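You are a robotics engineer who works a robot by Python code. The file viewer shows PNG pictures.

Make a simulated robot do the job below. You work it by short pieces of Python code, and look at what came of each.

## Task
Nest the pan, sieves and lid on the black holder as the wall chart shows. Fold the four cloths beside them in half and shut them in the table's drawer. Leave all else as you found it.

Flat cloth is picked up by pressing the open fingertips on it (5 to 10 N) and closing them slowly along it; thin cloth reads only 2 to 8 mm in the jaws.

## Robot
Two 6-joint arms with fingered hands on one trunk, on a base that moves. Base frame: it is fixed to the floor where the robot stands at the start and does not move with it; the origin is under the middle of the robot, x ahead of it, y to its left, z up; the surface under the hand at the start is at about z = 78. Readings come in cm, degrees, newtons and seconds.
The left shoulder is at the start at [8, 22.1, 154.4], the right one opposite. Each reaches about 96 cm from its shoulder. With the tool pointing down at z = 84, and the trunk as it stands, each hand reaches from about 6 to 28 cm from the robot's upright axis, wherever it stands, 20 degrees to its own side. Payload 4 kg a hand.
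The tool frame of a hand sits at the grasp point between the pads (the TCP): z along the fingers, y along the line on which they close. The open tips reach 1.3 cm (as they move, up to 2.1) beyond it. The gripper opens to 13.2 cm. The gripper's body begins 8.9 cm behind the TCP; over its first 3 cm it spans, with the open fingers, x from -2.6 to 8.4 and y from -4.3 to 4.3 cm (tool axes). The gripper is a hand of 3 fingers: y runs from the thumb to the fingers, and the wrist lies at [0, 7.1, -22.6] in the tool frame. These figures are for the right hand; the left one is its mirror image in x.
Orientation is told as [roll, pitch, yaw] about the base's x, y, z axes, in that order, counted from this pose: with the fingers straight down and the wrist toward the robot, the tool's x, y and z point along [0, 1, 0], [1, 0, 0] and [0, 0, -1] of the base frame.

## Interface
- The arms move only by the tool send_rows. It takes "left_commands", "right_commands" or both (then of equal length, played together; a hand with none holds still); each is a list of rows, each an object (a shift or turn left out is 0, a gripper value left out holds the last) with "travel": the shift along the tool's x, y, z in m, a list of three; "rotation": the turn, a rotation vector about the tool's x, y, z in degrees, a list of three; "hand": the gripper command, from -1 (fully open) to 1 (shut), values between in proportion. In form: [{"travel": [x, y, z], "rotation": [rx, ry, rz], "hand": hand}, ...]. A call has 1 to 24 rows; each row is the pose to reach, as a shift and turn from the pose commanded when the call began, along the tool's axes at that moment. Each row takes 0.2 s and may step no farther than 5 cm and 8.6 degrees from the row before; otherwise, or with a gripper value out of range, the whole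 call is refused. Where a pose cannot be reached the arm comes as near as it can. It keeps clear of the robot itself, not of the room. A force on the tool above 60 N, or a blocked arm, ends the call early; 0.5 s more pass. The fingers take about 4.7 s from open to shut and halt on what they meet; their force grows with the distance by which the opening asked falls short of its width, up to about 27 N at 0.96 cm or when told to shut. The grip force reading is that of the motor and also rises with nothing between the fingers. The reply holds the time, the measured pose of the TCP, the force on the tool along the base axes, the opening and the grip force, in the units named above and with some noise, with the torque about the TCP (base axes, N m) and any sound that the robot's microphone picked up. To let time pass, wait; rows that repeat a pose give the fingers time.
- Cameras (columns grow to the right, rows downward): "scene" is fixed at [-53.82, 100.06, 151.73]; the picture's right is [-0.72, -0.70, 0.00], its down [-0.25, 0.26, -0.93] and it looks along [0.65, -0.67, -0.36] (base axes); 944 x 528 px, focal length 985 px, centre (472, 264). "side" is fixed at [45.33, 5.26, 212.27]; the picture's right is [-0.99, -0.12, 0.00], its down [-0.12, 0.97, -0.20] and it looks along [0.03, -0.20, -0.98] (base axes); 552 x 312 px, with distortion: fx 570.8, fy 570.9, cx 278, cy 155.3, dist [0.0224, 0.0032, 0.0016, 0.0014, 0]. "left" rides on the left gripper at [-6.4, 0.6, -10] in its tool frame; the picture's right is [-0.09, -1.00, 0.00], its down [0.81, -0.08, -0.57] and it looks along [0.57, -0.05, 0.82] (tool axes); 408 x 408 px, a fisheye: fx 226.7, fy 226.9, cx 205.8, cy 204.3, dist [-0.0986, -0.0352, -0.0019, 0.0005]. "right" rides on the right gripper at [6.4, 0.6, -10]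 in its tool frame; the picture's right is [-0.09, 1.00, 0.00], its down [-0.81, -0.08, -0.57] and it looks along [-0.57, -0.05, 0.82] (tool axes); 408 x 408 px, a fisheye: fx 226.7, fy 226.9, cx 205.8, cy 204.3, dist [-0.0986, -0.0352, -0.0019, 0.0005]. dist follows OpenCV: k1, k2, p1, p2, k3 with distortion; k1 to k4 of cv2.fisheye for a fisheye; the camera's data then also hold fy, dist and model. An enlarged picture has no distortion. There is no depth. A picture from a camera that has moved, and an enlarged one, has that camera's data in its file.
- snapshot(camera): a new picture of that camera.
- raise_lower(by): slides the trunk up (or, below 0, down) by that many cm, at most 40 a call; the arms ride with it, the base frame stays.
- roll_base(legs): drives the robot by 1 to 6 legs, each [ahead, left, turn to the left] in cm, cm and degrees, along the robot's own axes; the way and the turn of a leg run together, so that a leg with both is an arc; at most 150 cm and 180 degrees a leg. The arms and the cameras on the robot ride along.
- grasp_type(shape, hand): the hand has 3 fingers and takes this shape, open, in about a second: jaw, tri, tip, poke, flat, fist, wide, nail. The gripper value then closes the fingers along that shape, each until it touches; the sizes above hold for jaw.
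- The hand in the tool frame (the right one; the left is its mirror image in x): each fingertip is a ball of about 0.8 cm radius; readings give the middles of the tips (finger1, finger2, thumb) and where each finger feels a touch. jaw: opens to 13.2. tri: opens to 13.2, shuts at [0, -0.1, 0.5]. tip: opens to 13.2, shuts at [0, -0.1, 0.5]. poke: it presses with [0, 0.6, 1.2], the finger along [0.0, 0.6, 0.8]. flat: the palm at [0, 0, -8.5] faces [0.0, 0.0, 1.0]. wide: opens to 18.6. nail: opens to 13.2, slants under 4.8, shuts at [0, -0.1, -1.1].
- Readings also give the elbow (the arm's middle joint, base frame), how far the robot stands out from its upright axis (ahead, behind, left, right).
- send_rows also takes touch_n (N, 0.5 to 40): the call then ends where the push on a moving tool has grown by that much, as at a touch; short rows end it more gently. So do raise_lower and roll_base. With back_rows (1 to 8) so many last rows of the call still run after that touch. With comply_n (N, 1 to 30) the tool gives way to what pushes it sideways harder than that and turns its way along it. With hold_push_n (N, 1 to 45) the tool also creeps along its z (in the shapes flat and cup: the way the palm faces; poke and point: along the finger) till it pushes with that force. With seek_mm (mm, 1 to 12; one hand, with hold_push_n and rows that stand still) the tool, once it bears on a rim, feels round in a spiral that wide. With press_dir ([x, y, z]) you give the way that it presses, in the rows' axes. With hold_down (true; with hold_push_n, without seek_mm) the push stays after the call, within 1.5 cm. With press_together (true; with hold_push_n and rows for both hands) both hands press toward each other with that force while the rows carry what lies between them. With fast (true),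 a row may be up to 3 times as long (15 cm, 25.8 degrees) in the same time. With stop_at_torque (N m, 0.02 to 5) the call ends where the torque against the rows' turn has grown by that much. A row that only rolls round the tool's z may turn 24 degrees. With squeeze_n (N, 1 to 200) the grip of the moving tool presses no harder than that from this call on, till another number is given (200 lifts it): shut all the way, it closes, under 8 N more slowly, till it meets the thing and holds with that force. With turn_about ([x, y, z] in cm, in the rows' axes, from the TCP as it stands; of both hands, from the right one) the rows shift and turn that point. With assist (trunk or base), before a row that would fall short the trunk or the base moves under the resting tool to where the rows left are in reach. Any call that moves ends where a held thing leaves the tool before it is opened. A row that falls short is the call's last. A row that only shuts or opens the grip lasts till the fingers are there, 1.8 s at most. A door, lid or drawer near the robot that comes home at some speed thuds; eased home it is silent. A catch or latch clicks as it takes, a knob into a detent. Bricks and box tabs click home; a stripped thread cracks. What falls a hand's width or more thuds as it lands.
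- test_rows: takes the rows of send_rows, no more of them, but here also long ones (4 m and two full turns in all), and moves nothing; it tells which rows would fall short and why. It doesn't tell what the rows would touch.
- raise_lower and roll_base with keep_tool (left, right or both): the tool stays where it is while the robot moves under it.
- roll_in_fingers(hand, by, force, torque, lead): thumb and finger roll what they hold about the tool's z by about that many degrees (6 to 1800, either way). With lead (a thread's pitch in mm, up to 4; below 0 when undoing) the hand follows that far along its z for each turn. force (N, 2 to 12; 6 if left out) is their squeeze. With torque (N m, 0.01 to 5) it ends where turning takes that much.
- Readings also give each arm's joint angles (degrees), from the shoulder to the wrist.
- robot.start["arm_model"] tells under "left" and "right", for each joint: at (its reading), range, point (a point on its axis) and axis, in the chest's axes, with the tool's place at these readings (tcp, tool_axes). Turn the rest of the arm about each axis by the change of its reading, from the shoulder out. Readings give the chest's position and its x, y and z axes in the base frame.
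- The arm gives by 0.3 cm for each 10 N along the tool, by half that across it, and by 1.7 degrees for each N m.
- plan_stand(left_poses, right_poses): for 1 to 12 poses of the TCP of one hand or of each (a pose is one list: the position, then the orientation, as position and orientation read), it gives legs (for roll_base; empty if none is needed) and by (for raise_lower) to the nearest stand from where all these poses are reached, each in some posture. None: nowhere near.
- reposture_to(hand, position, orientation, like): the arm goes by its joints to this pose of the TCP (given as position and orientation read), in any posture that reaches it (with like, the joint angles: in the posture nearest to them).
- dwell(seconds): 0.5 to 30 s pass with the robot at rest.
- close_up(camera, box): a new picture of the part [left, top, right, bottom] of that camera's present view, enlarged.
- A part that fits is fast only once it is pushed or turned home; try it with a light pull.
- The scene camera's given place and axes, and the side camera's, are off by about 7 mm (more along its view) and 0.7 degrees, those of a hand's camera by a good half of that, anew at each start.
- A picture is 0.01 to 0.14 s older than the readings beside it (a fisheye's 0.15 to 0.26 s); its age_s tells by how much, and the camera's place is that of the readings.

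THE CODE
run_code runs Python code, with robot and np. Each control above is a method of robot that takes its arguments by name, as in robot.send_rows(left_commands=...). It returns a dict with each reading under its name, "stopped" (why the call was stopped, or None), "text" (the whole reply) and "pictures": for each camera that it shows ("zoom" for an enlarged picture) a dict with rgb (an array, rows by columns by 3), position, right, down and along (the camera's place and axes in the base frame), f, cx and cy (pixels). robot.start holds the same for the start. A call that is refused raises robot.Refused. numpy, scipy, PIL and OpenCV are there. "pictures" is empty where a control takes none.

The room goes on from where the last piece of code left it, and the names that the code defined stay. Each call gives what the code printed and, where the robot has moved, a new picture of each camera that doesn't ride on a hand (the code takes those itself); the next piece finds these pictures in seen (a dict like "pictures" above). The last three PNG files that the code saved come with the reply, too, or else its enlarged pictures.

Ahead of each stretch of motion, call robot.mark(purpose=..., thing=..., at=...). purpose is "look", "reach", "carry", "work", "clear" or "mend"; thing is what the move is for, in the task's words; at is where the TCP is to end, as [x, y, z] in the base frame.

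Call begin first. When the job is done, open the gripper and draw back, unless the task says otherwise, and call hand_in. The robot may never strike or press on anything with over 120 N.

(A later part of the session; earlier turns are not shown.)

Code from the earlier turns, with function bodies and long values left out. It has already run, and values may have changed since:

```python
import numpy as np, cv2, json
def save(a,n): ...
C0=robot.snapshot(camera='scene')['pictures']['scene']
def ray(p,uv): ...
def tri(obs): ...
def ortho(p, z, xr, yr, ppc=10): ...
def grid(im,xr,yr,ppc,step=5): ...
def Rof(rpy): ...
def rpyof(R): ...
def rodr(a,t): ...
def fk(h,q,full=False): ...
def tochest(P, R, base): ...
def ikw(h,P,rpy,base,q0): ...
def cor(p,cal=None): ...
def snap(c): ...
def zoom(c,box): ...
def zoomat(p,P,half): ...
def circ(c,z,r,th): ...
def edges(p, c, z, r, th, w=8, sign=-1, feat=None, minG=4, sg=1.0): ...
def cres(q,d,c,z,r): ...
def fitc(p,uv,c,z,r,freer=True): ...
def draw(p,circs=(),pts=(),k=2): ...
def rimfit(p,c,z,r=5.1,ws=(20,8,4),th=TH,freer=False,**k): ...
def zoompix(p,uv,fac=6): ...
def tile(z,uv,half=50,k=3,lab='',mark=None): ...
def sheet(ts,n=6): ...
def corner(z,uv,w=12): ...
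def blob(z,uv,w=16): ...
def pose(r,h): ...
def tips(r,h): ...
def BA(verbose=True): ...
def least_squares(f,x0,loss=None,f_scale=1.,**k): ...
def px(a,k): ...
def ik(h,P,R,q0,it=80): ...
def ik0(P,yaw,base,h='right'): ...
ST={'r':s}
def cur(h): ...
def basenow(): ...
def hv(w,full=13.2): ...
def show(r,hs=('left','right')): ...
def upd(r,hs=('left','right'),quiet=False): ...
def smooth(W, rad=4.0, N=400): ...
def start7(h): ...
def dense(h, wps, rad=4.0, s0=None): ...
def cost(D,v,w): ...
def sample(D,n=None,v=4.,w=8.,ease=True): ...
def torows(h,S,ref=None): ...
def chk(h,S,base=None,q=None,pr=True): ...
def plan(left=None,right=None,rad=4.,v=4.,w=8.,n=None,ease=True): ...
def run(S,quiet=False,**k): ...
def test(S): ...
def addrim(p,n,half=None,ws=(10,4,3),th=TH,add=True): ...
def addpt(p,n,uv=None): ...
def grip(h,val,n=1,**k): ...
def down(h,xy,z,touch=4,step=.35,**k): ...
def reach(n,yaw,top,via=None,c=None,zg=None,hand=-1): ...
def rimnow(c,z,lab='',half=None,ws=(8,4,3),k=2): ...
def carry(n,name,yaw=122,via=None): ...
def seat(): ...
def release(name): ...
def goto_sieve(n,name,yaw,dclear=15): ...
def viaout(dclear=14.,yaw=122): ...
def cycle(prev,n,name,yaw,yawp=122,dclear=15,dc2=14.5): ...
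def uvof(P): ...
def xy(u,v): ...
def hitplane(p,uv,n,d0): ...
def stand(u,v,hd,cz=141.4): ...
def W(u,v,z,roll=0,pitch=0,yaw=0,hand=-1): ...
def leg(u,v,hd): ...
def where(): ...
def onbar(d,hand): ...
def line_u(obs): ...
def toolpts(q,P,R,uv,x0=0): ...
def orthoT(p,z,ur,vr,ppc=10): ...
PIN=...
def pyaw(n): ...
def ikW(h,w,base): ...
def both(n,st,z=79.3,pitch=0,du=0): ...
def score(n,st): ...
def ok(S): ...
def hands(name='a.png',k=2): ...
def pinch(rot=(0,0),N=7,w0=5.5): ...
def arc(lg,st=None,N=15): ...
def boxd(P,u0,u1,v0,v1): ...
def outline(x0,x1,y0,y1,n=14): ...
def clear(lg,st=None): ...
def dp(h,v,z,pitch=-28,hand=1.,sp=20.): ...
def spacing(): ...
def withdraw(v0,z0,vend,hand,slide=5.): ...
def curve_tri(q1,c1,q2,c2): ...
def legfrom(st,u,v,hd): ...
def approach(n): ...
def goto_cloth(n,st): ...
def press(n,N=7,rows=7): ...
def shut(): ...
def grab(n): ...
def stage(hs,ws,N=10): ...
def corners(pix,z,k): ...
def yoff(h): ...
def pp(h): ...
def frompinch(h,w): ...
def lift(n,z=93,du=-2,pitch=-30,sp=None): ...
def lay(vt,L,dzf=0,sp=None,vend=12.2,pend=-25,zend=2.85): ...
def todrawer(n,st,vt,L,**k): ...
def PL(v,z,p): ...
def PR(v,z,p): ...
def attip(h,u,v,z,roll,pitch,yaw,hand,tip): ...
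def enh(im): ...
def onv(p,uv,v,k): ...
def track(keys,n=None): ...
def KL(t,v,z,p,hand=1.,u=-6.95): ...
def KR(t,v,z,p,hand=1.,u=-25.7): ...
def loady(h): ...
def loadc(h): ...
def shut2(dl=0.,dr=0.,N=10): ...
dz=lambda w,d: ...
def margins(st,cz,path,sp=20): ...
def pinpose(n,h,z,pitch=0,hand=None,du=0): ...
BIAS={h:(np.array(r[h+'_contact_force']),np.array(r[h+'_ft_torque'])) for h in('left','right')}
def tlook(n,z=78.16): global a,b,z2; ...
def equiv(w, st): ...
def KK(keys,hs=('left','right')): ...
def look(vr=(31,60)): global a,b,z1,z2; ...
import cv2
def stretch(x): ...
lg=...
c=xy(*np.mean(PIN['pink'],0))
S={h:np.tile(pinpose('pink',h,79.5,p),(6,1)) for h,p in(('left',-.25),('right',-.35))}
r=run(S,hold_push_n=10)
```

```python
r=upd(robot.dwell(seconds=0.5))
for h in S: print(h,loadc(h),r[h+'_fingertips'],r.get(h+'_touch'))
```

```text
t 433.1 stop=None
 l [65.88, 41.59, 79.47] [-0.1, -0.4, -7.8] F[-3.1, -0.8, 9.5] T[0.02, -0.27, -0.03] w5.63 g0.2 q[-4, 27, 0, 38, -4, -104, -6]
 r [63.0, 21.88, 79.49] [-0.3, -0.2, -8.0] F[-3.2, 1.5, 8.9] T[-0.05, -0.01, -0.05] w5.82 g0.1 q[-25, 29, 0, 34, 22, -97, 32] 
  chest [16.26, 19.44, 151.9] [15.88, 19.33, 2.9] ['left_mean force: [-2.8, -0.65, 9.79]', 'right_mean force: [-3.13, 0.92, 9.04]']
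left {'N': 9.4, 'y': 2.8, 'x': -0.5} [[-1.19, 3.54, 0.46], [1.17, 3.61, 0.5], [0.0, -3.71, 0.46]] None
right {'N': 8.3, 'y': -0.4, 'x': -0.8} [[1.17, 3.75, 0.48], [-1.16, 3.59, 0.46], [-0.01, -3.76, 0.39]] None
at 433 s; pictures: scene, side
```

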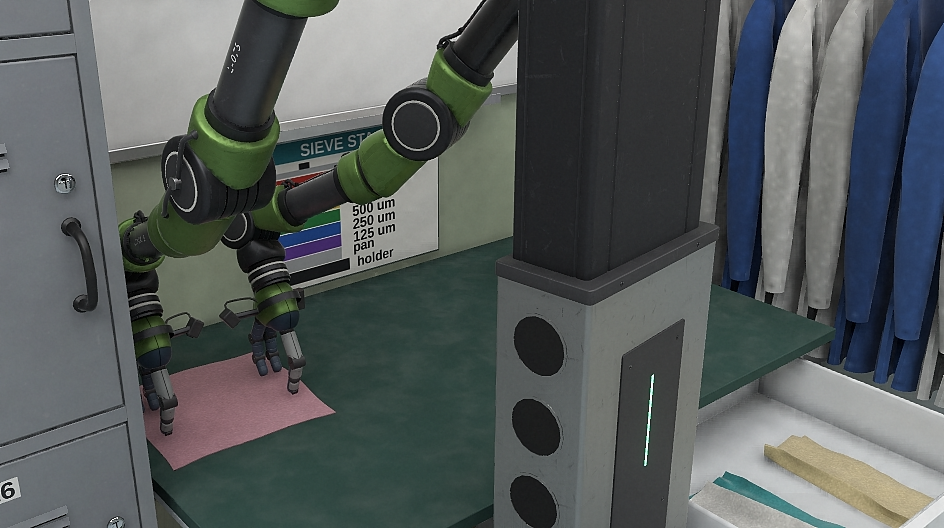

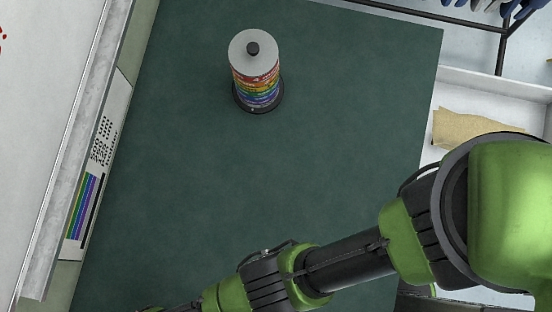

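```python
r=shut2(-0.45,0.05);tlook('pink')
```

```text
t 437.4 stop=None
 l [65.82, 41.62, 79.45] [-0.1, -0.6, -7.7] F[-2.3, 0.0, 13.7] T[0.04, -0.1, 0.02] w1.34 g26.7 q[-4, 26, 0, 38, -4, -104, -6]
 r [63.1, 21.93, 79.25] [-0.2, -0.4, -8.0] F[0.4, 0.7, 10.1] T[0.03, -0.18, -0.02] w1.38 g27.8 q[-25, 30, 0, 33, 22, -96, 31] 
  chest [16.29, 19.42, 151.9] [15.88, 19.33, 2.9] ['left_mean force: [-1.64, 0.26, 13.51]', 'right_mean force: [0.61, 0.36, 9.66]', "left joints allow a turn about the tool's z of: [160.0, -180.0]", "right joints allow a turn about the tool's z of: [130.0, -70.0]"]
[[-1.17, 1.47, 0.26], [1.21, 1.73, 0.4], [-0.02, 0.29, -0.29]] [[1.16, 0.74, 0.33], [-1.2, 1.01, 0.3], [0.04, -0.8, -0.07]]
base uv [-1.8  78.82] hd 7.8 | L [ 46.03 105.33  79.45] R [45.02 85.48 79.25]
at 437 s; pictures: scene, side, a.png, b.png, c.png
```

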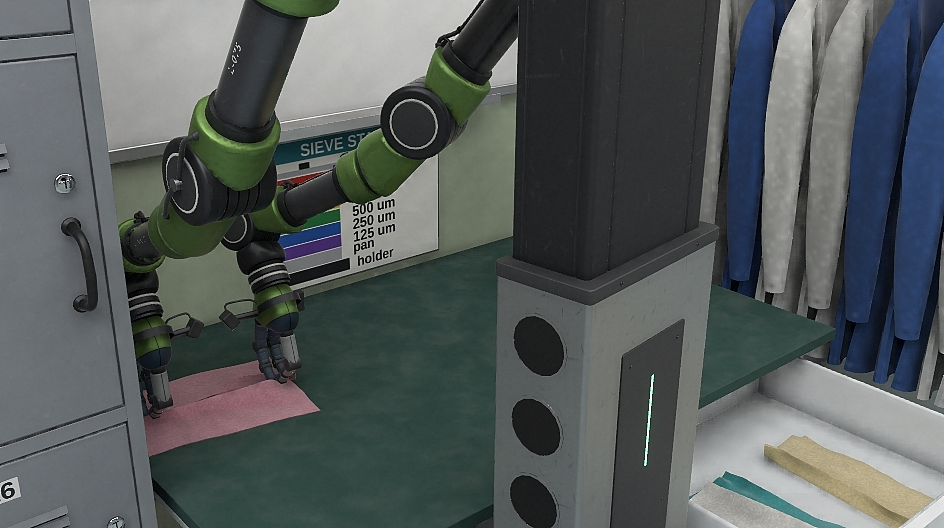

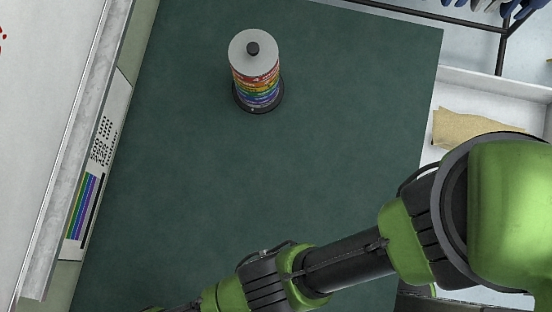

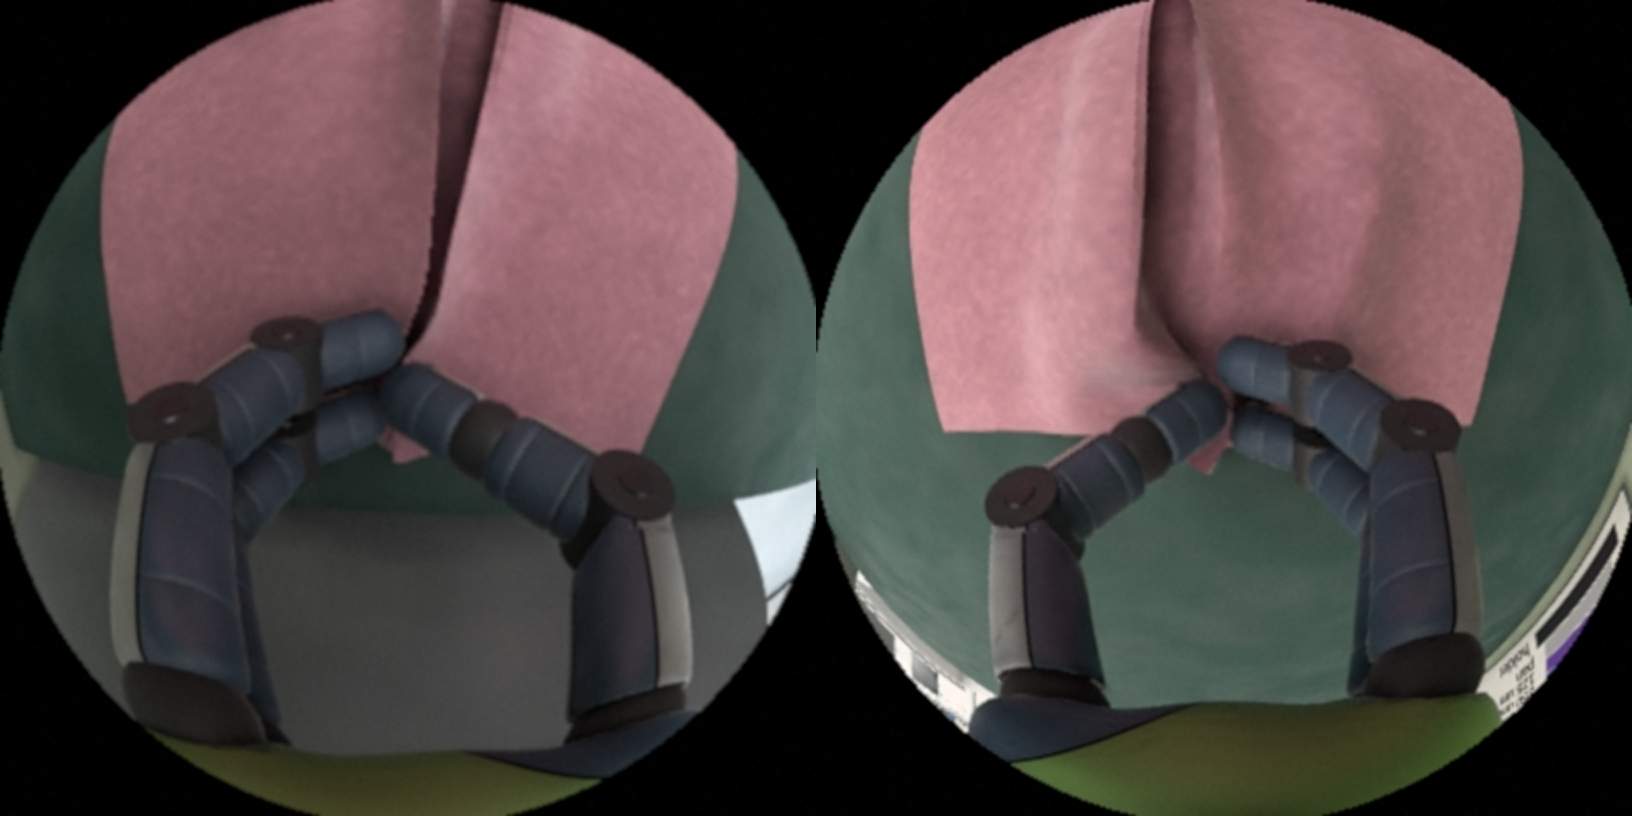

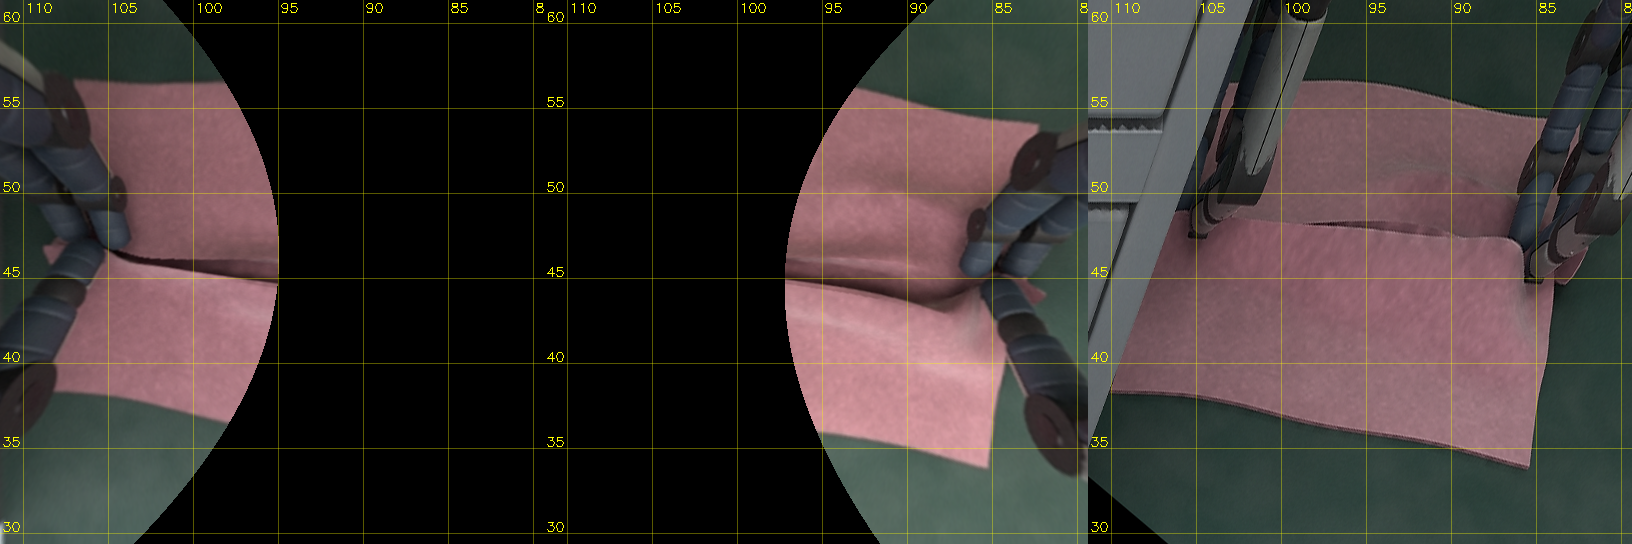

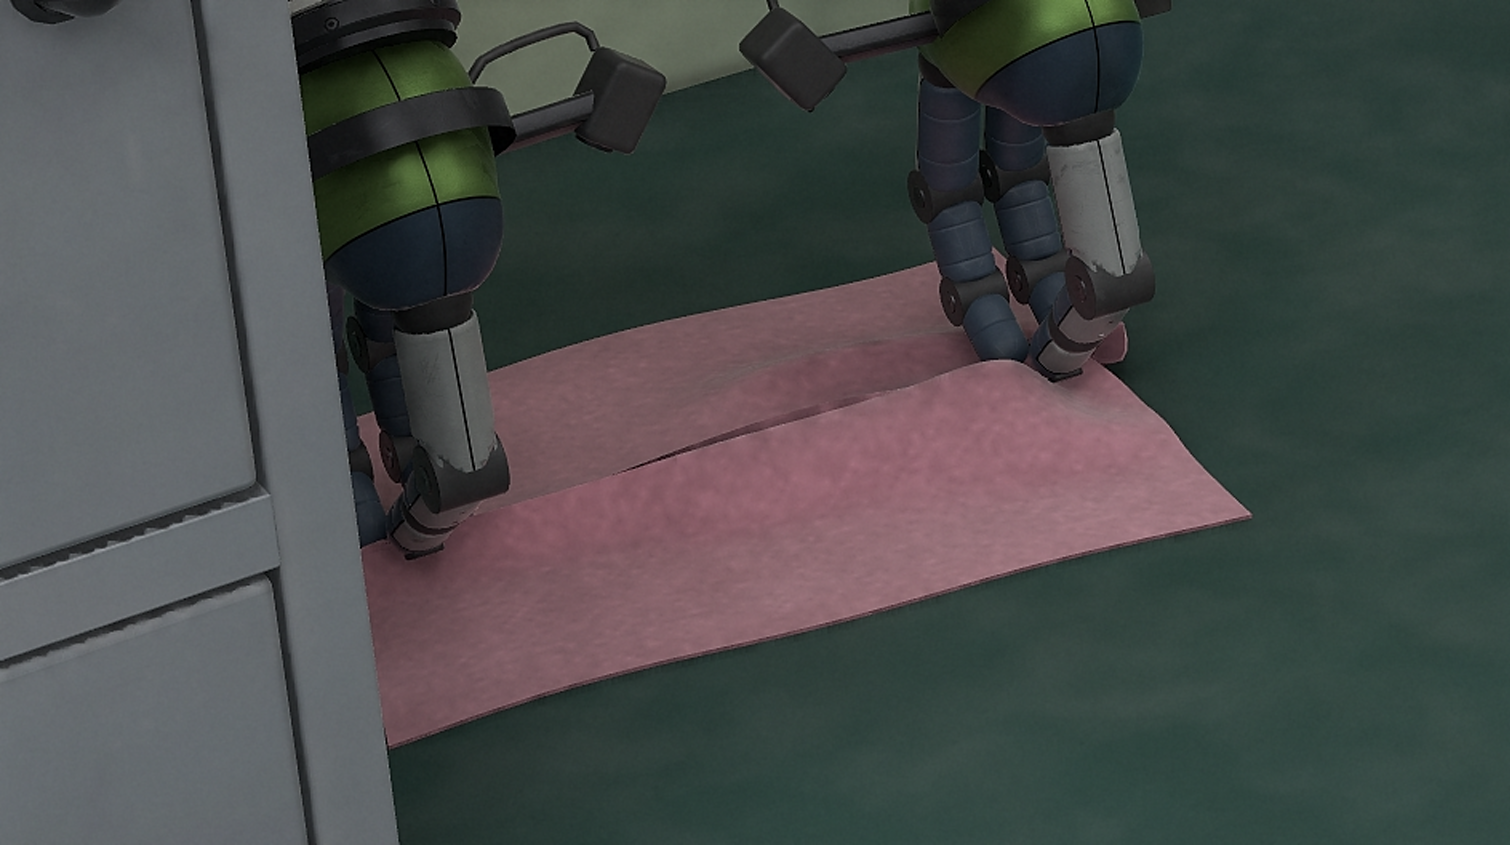

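```python
za=zoom('left',[165,150,235,240]);zb=zoom('right',[165,155,235,245])
save(np.hstack([cv2.resize(stretch(za['rgb']),(800,800)),cv2.resize(stretch(zb['rgb']),(800,800))]),'a.png')
z=zoomat(C0,pp('right')-[0,0,.3],(40,22));save(stretch(z['rgb']),'b.png')
print(ST['r']['text'])
```

```text
time_s: 437.4
left_position: [65.82, 41.62, 79.45]
left_orientation: [-0.1, -0.6, -7.7]
left_contact_force: [-2.3, 0.0, 13.7]
left_mean force: [-1.64, 0.26, 13.51]
left_ft_torque: [0.04, -0.1, 0.02]
left_width: 1.34
left_grasp_force: 26.7
left_shape: jaw
left_fingertips: [[-1.17, 1.47, 0.26], [1.21, 1.73, 0.4], [-0.02, 0.29, -0.29]]
left_joint angles: [-4.2, 26.5, 0.0, 38.5, -4.1, -104.2, -6.0]
left_elbow: [43.1, 41.4, 120.0]
right_position: [63.1, 21.93, 79.25]
right_orientation: [-0.2, -0.4, -8.0]
right_contact_force: [0.4, 0.7, 10.1]
right_mean force: [0.61, 0.36, 9.66]
right_ft_torque: [0.03, -0.18, -0.02]
right_width: 1.38
right_grasp_force: 27.8
right_shape: jaw
right_fingertips: [[1.16, 0.74, 0.33], [-1.2, 1.01, 0.3], [0.04, -0.8, -0.07]]
right_joint angles: [-24.6, 29.5, 0.0, 32.8, 21.8, -95.9, 31.3]
right_elbow: [44.6, 7.8, 121.2]
left joints allow a turn about the tool's z of: [160.0, -180.0]
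right joints allow a turn about the tool's z of: [130.0, -70.0]
trunk travel left (down, up): [-77.2, 6.8]
robot x, y, heading: [15.88, 19.33, 2.9]
stands out: [63.0, 29.0, 30.0, 32.0]
chest position: [16.29, 19.42, 151.9]
chest axes: [[0.9987, 0.0509, -0.0009], [-0.0509, 0.9987, -0.0001], [0.0009, 0.0002, 1.0]]
at 437 s; pictures: a.png, b.png
```

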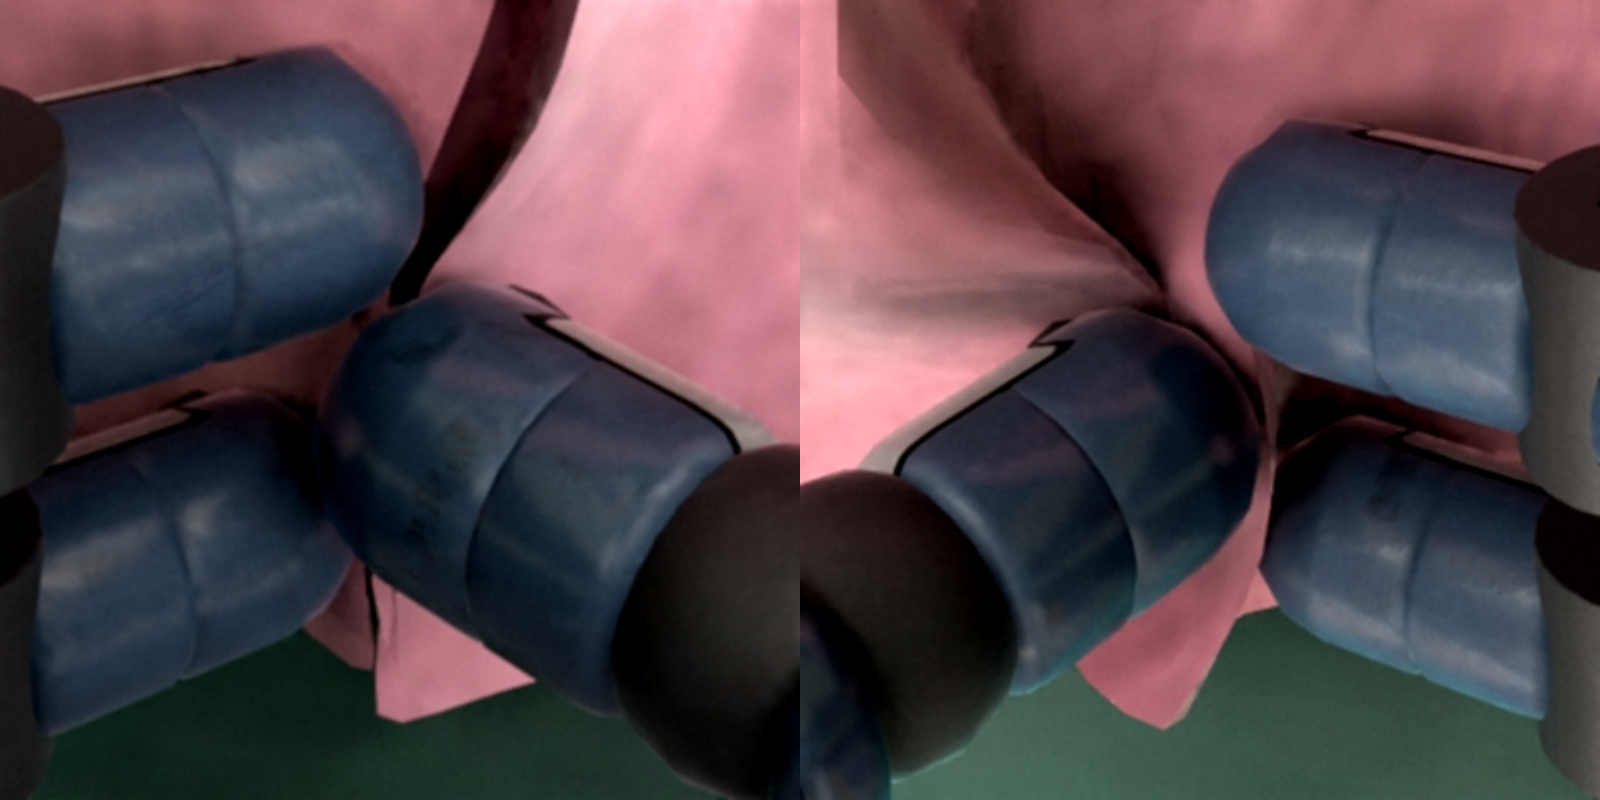

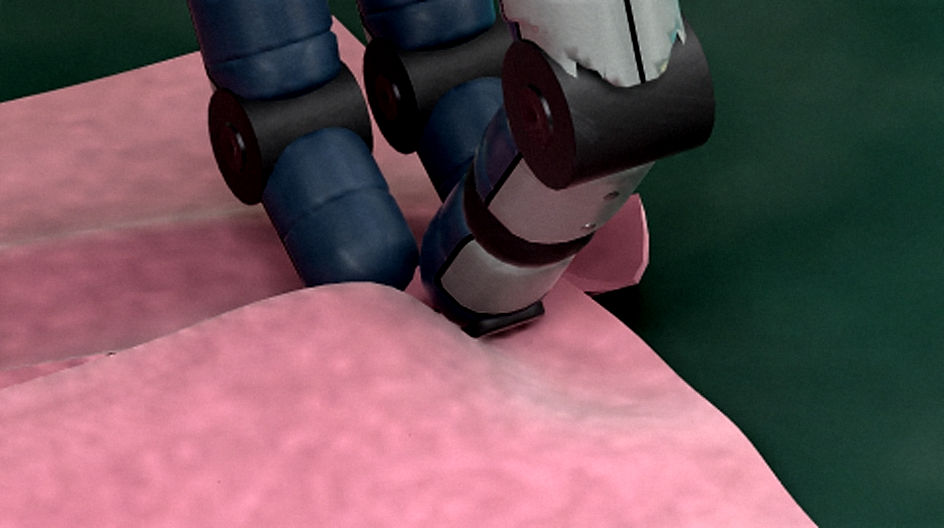

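```python
wp={}
for h in('left','right'):
    w=start7(h);p=pp(h);u_,v_,_=uvof(p)[0];wp[h]=[frompinch(h,W(u_-.3,v_,82.6,0,-8,pyaw('pink'),1.))]
S=plan(**wp,v=.8,w=3,rad=2)
for h in S: chk(h,S[h])
if ok(S):
    r=run(S);where();print(r['left_fingertips'],r['right_fingertips']);tlook('pink')
```

```text
left margins [10, 9, 7, 6, 6, 6] [  -4.   16.    0.   62.   -4. -109.   -7.]
right margins [18, 16, 15, 14, 13, 13] [ -27.   18.    0.   58.   19. -102.   37.]
every row is in reach
t 439.2 stop=None
 l [65.44, 41.62, 82.04] [0.0, -7.8, -7.8] F[-0.4, -2.3, -0.3] T[0.05, 0.04, 0.0] w0.29 g27.2 q[-4, 15, 0, 62, -4, -109, -7]
 r [62.69, 21.9, 82.19] [0.3, -7.8, -8.1] F[-0.9, 2.3, -0.2] T[-0.03, -0.24, -0.03] w0.93 g26.3 q[-27, 18, 0, 59, 20, -102, 38] 
  chest [16.52, 19.48, 151.89] [15.89, 19.33, 2.9] ["left joints allow a turn about the tool's z of: [160.0, -180.0]", "right joints allow a turn about the tool's z of: [130.0, -220.0]"]
base uv [-1.79 78.82] hd 7.8 | L [ 45.65 105.3   82.04] R [44.62 85.42 82.19]
[[-1.26, 0.93, 0.26], [1.19, 1.29, 0.38], [0.01, 0.7, -0.23]] [[1.2, 0.45, 0.23], [-1.24, 0.67, 0.3], [-0.03, -0.58, -0.11]]
at 439 s; pictures: scene, side, a.png, b.png, c.png
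```

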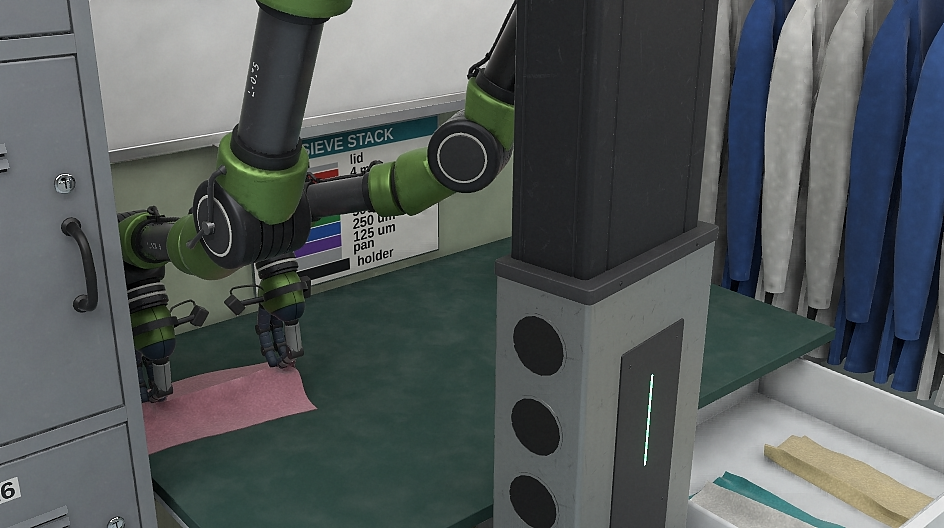

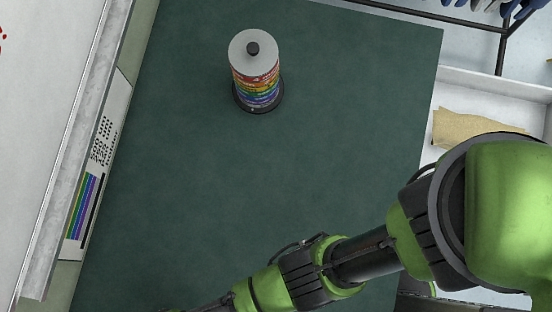

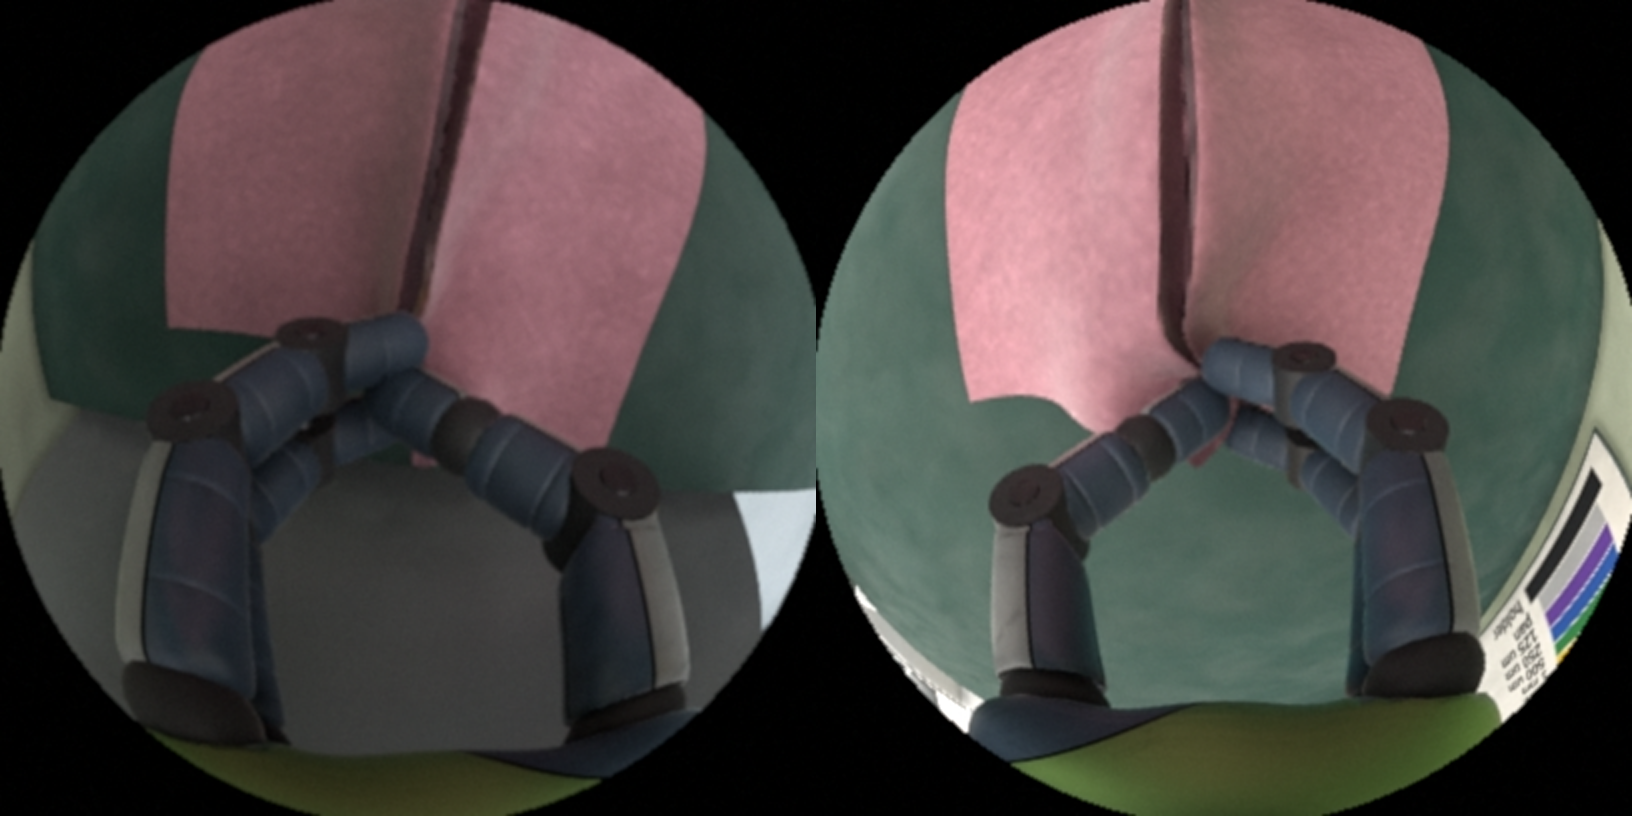

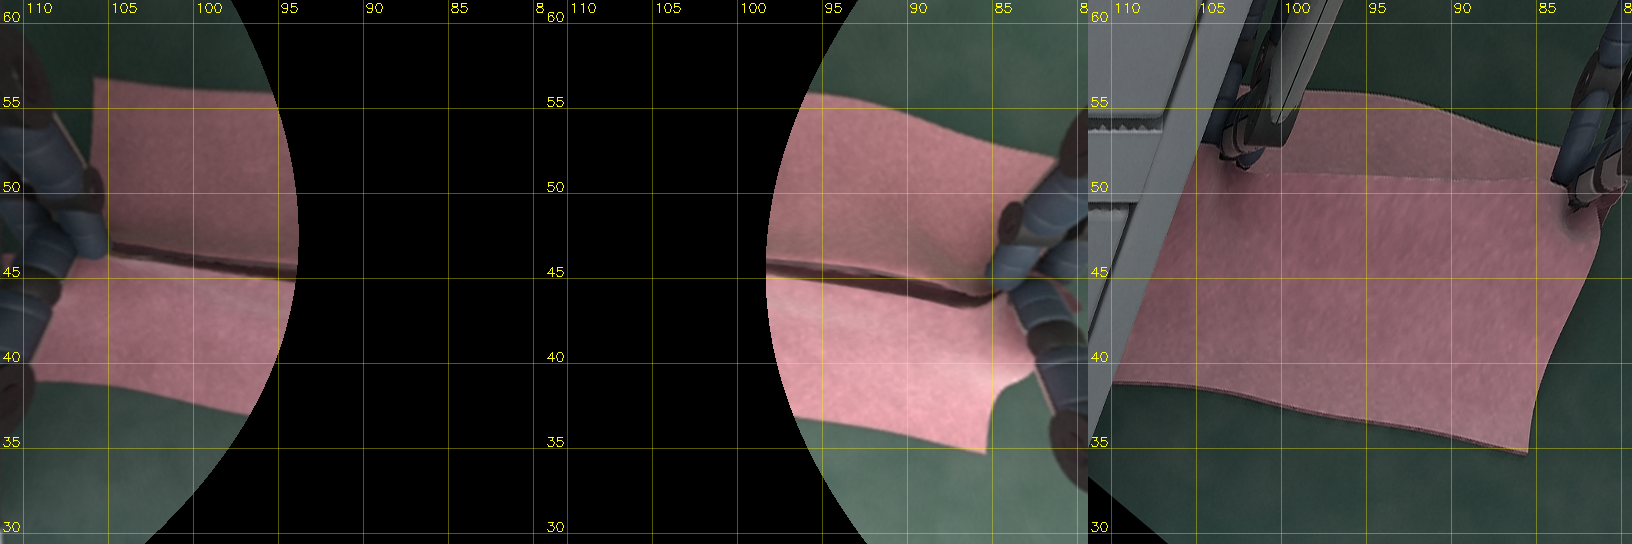

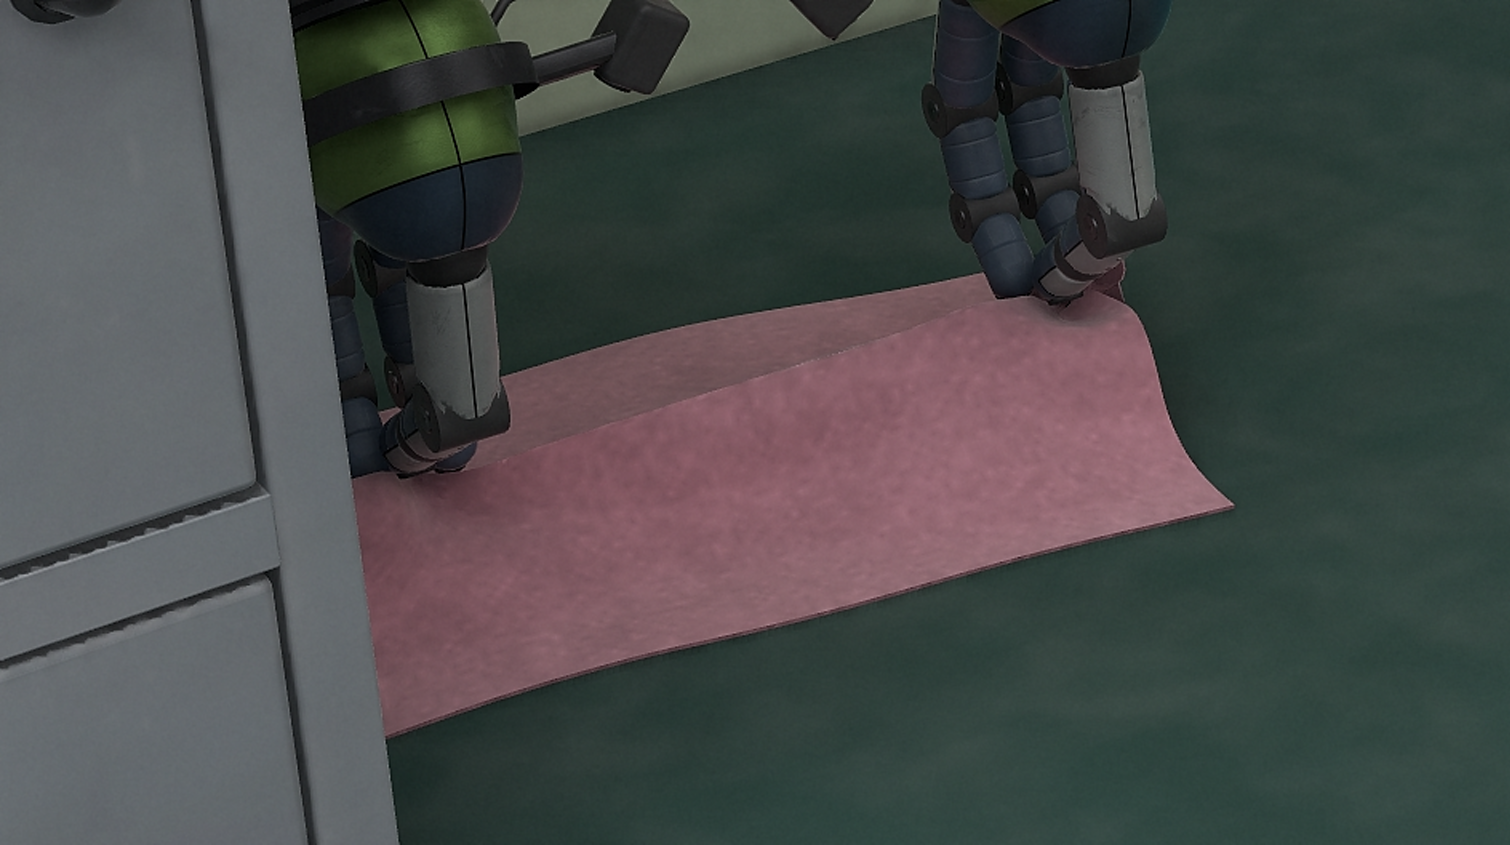

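```python
za=zoom('left',[160,130,250,250]);zb=zoom('right',[150,135,240,255])
save(np.hstack([cv2.resize(stretch(za['rgb']),(800,800)),cv2.resize(stretch(zb['rgb']),(800,800))]),'a.png')
z=zoomat(C0,pp('right')-[0,0,1],(50,28));z3=zoomat(C0,pp('left')-[0,0,1],(50,28));save(np.vstack([stretch(z['rgb']),stretch(z3['rgb'])]),'b.png')
def hit(p,uv,z,k=1):
    d=ray(p,np.array(uv,float).reshape(-1,2)/k);o=np.array(p['position']);return uvof(o+d*((z-o[2])/d[:,2])[:,None])
a,b=snap('left'),snap('right')
for zz in(80,80.5,81,81.5):
    print(zz,'L far crest',hit(a,[(400,300),(430,150),(455,10)],zz,2)[:,:2].tolist(),'near',hit(a,[(422,300),(458,150),(489,10)],zz,2)[:,:2].tolist())
    print(zz,'R near crest',hit(b,[(343,300),(343,150),(346,10)],zz,2)[:,:2].tolist(),'far',hit(b,[(368,300),(380,150),(374,10)],zz,2)[:,:2].tolist())
```

```text
80 L far crest [[46.3411870670106, 103.5730519788661], [45.722061056662604, 99.05107460929277], [45.211074666176714, 93.39241082006826]] near [[45.711156741957645, 103.51287868803212], [44.99259026655729, 98.98703259756924], [44.22522838790916, 93.12544883086304]]
80 R near crest [[43.28441743479381, 87.3777883445746], [44.092507708444295, 91.80124253232377], [44.84724138803583, 97.56352042060134]] far [[43.985790129925746, 87.21605765962649], [45.057382440411374, 91.59156655950811], [45.648094326669124, 97.29544261052602]]
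80.5 L far crest [[46.267059899650405, 103.37850728357171], [45.67373080640025, 99.0449456377306], [45.184035515517934, 93.62205950639044]] near [[45.66328083814131, 103.32084121318914], [44.97465463254932, 98.98357204316223], [44.23926616551153, 93.36622093340212]]
80.5 R near crest [[43.32267396429864, 87.55507381237139], [44.09775401435229, 91.79783134212427], [44.8216570697775, 97.32472206176305]] far [[43.9953958140412, 87.39994977305024], [45.02321392883705, 91.59672056427658], [45.58979542758427, 97.06759514262218]]
81 L far crest [[46.19293273229022, 103.18396258827732], [45.62540055613789, 99.03881666616844], [45.156996364859154, 93.85170819271264]] near [[45.615404934325, 103.12880373834616], [44.95671899854134, 98.9801114887552], [44.2533039431139, 93.60699303594119]]
81 R near crest [[43.360930493803465, 87.73235928016818], [44.10300032026029, 91.79442015192477], [44.79607275151918, 97.08592370292476]] far [[44.00500149815665, 87.58384188647398], [44.98904541726274, 91.60187456904502], [45.53149652849942, 96.83974767471835]]
81.5 L far crest [[46.11880556493002, 102.98941789298293], [45.57707030587553, 99.03268769460627], [45.129957214200374, 94.08135687903481]] near [[45.56752903050869, 102.93676626350319], [44.93878336453337, 98.97665093434816], [44.26734172071626, 93.84776513848027]]
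81.5 R near crest [[43.39918702330829, 87.90964474796496], [44.10824662616828, 91.79100896172527], [44.77048843326085, 96.84712534408646]] far [[44.01460718227211, 87.76773399989774], [44.954876905688415, 91.6070285738135], [45.473197629414564, 96.6119002068145]]
at 439 s; pictures: a.png, b.png
```

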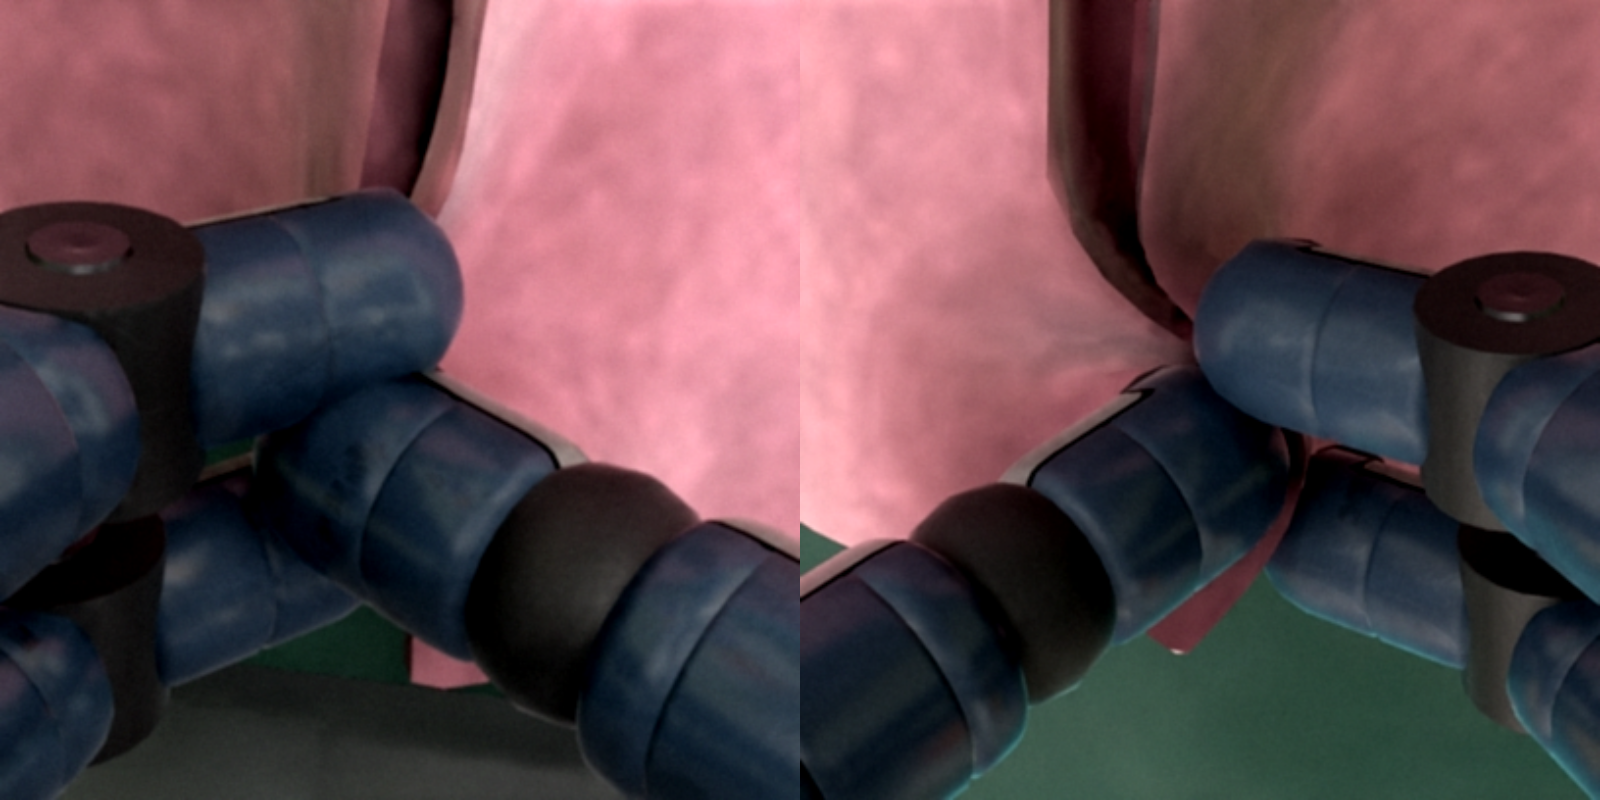

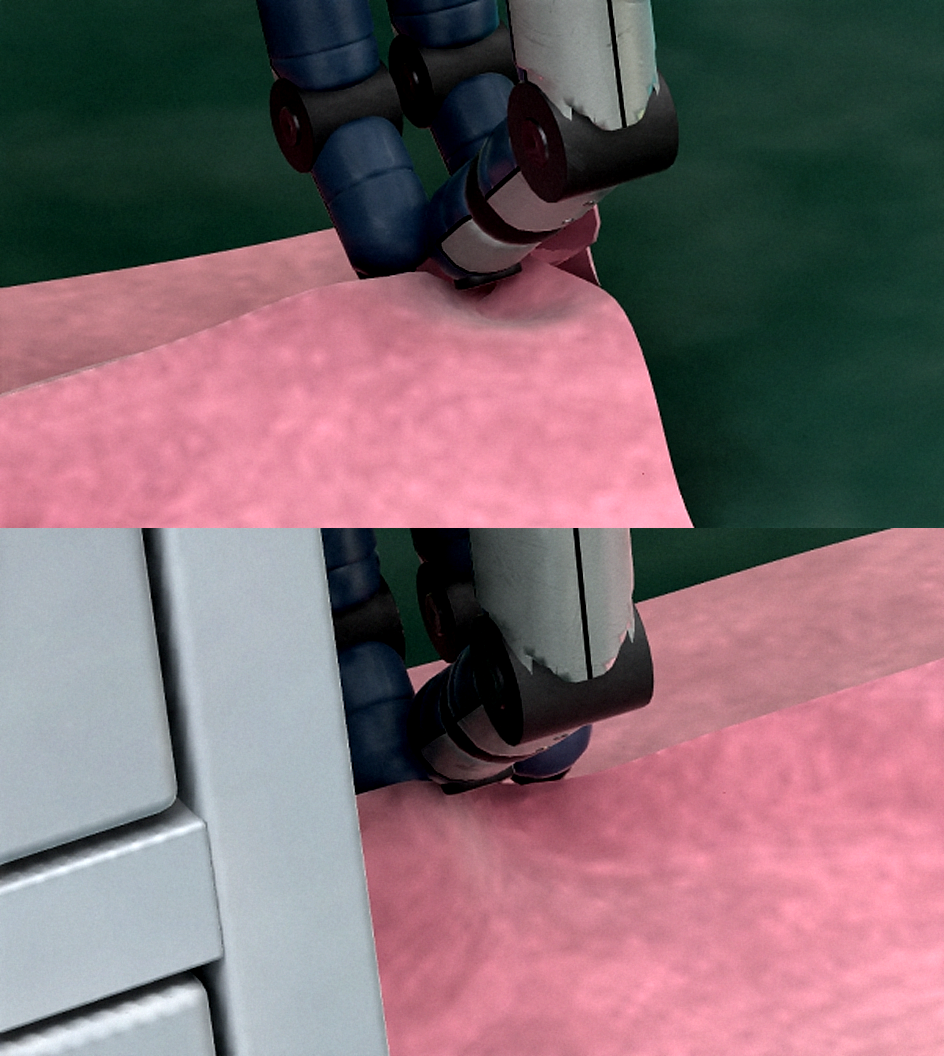

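```python
c=xy(46.2,104.7);robot.mark(purpose='mend',thing='pink cloth',at=[float(c[0]),float(c[1]),80.3])
S=track({'left':[(3,W(45.6,105.1,80.7,0,-2.5,-4,1.)),(5,W(45.9,104.9,80.6,0,-1,-6,hv(2.2))),(8,W(46.2,104.7,80.5,0,-.6,-8,hv(4.6)))]})
if ok(S):
    r=run(S);where();print(r['left_fingertips'],r['right_fingertips']);tlook('pink')
    BIAS['left']=(np.array(r['left_contact_force']),np.array(r['left_ft_torque']))
```

```text
left margins [6, 7, 7, 7, 7, 8, 8, 8] [  -6.   25.    0.   43.   -7. -107.  -10.]
every row is in reach
t 442.0 stop=None
 l [65.88, 41.04, 80.52] [0.1, -0.7, -13.2] F[-0.3, -0.7, 0.5] T[0.09, -0.06, 0.01] w4.61 g0.0 q[-6, 24, 0, 45, -7, -107, -10] 
  chest [16.54, 19.47, 151.89] [15.89, 19.33, 2.9] ["left joints allow a turn about the tool's z of: [160.0, -180.0]"]
base uv [-1.79 78.82] hd 7.8 | L [ 46.14 104.76  80.52] R [44.61 85.32 82.19]
[[-1.16, 3.14, 0.49], [1.18, 3.13, 0.47], [0.01, -3.2, 0.33]] [[1.17, 0.06, 0.17], [-1.24, 0.67, 0.3], [0.01, -0.56, -0.1]]
at 442 s; pictures: scene, side, a.png, b.png, c.png
```

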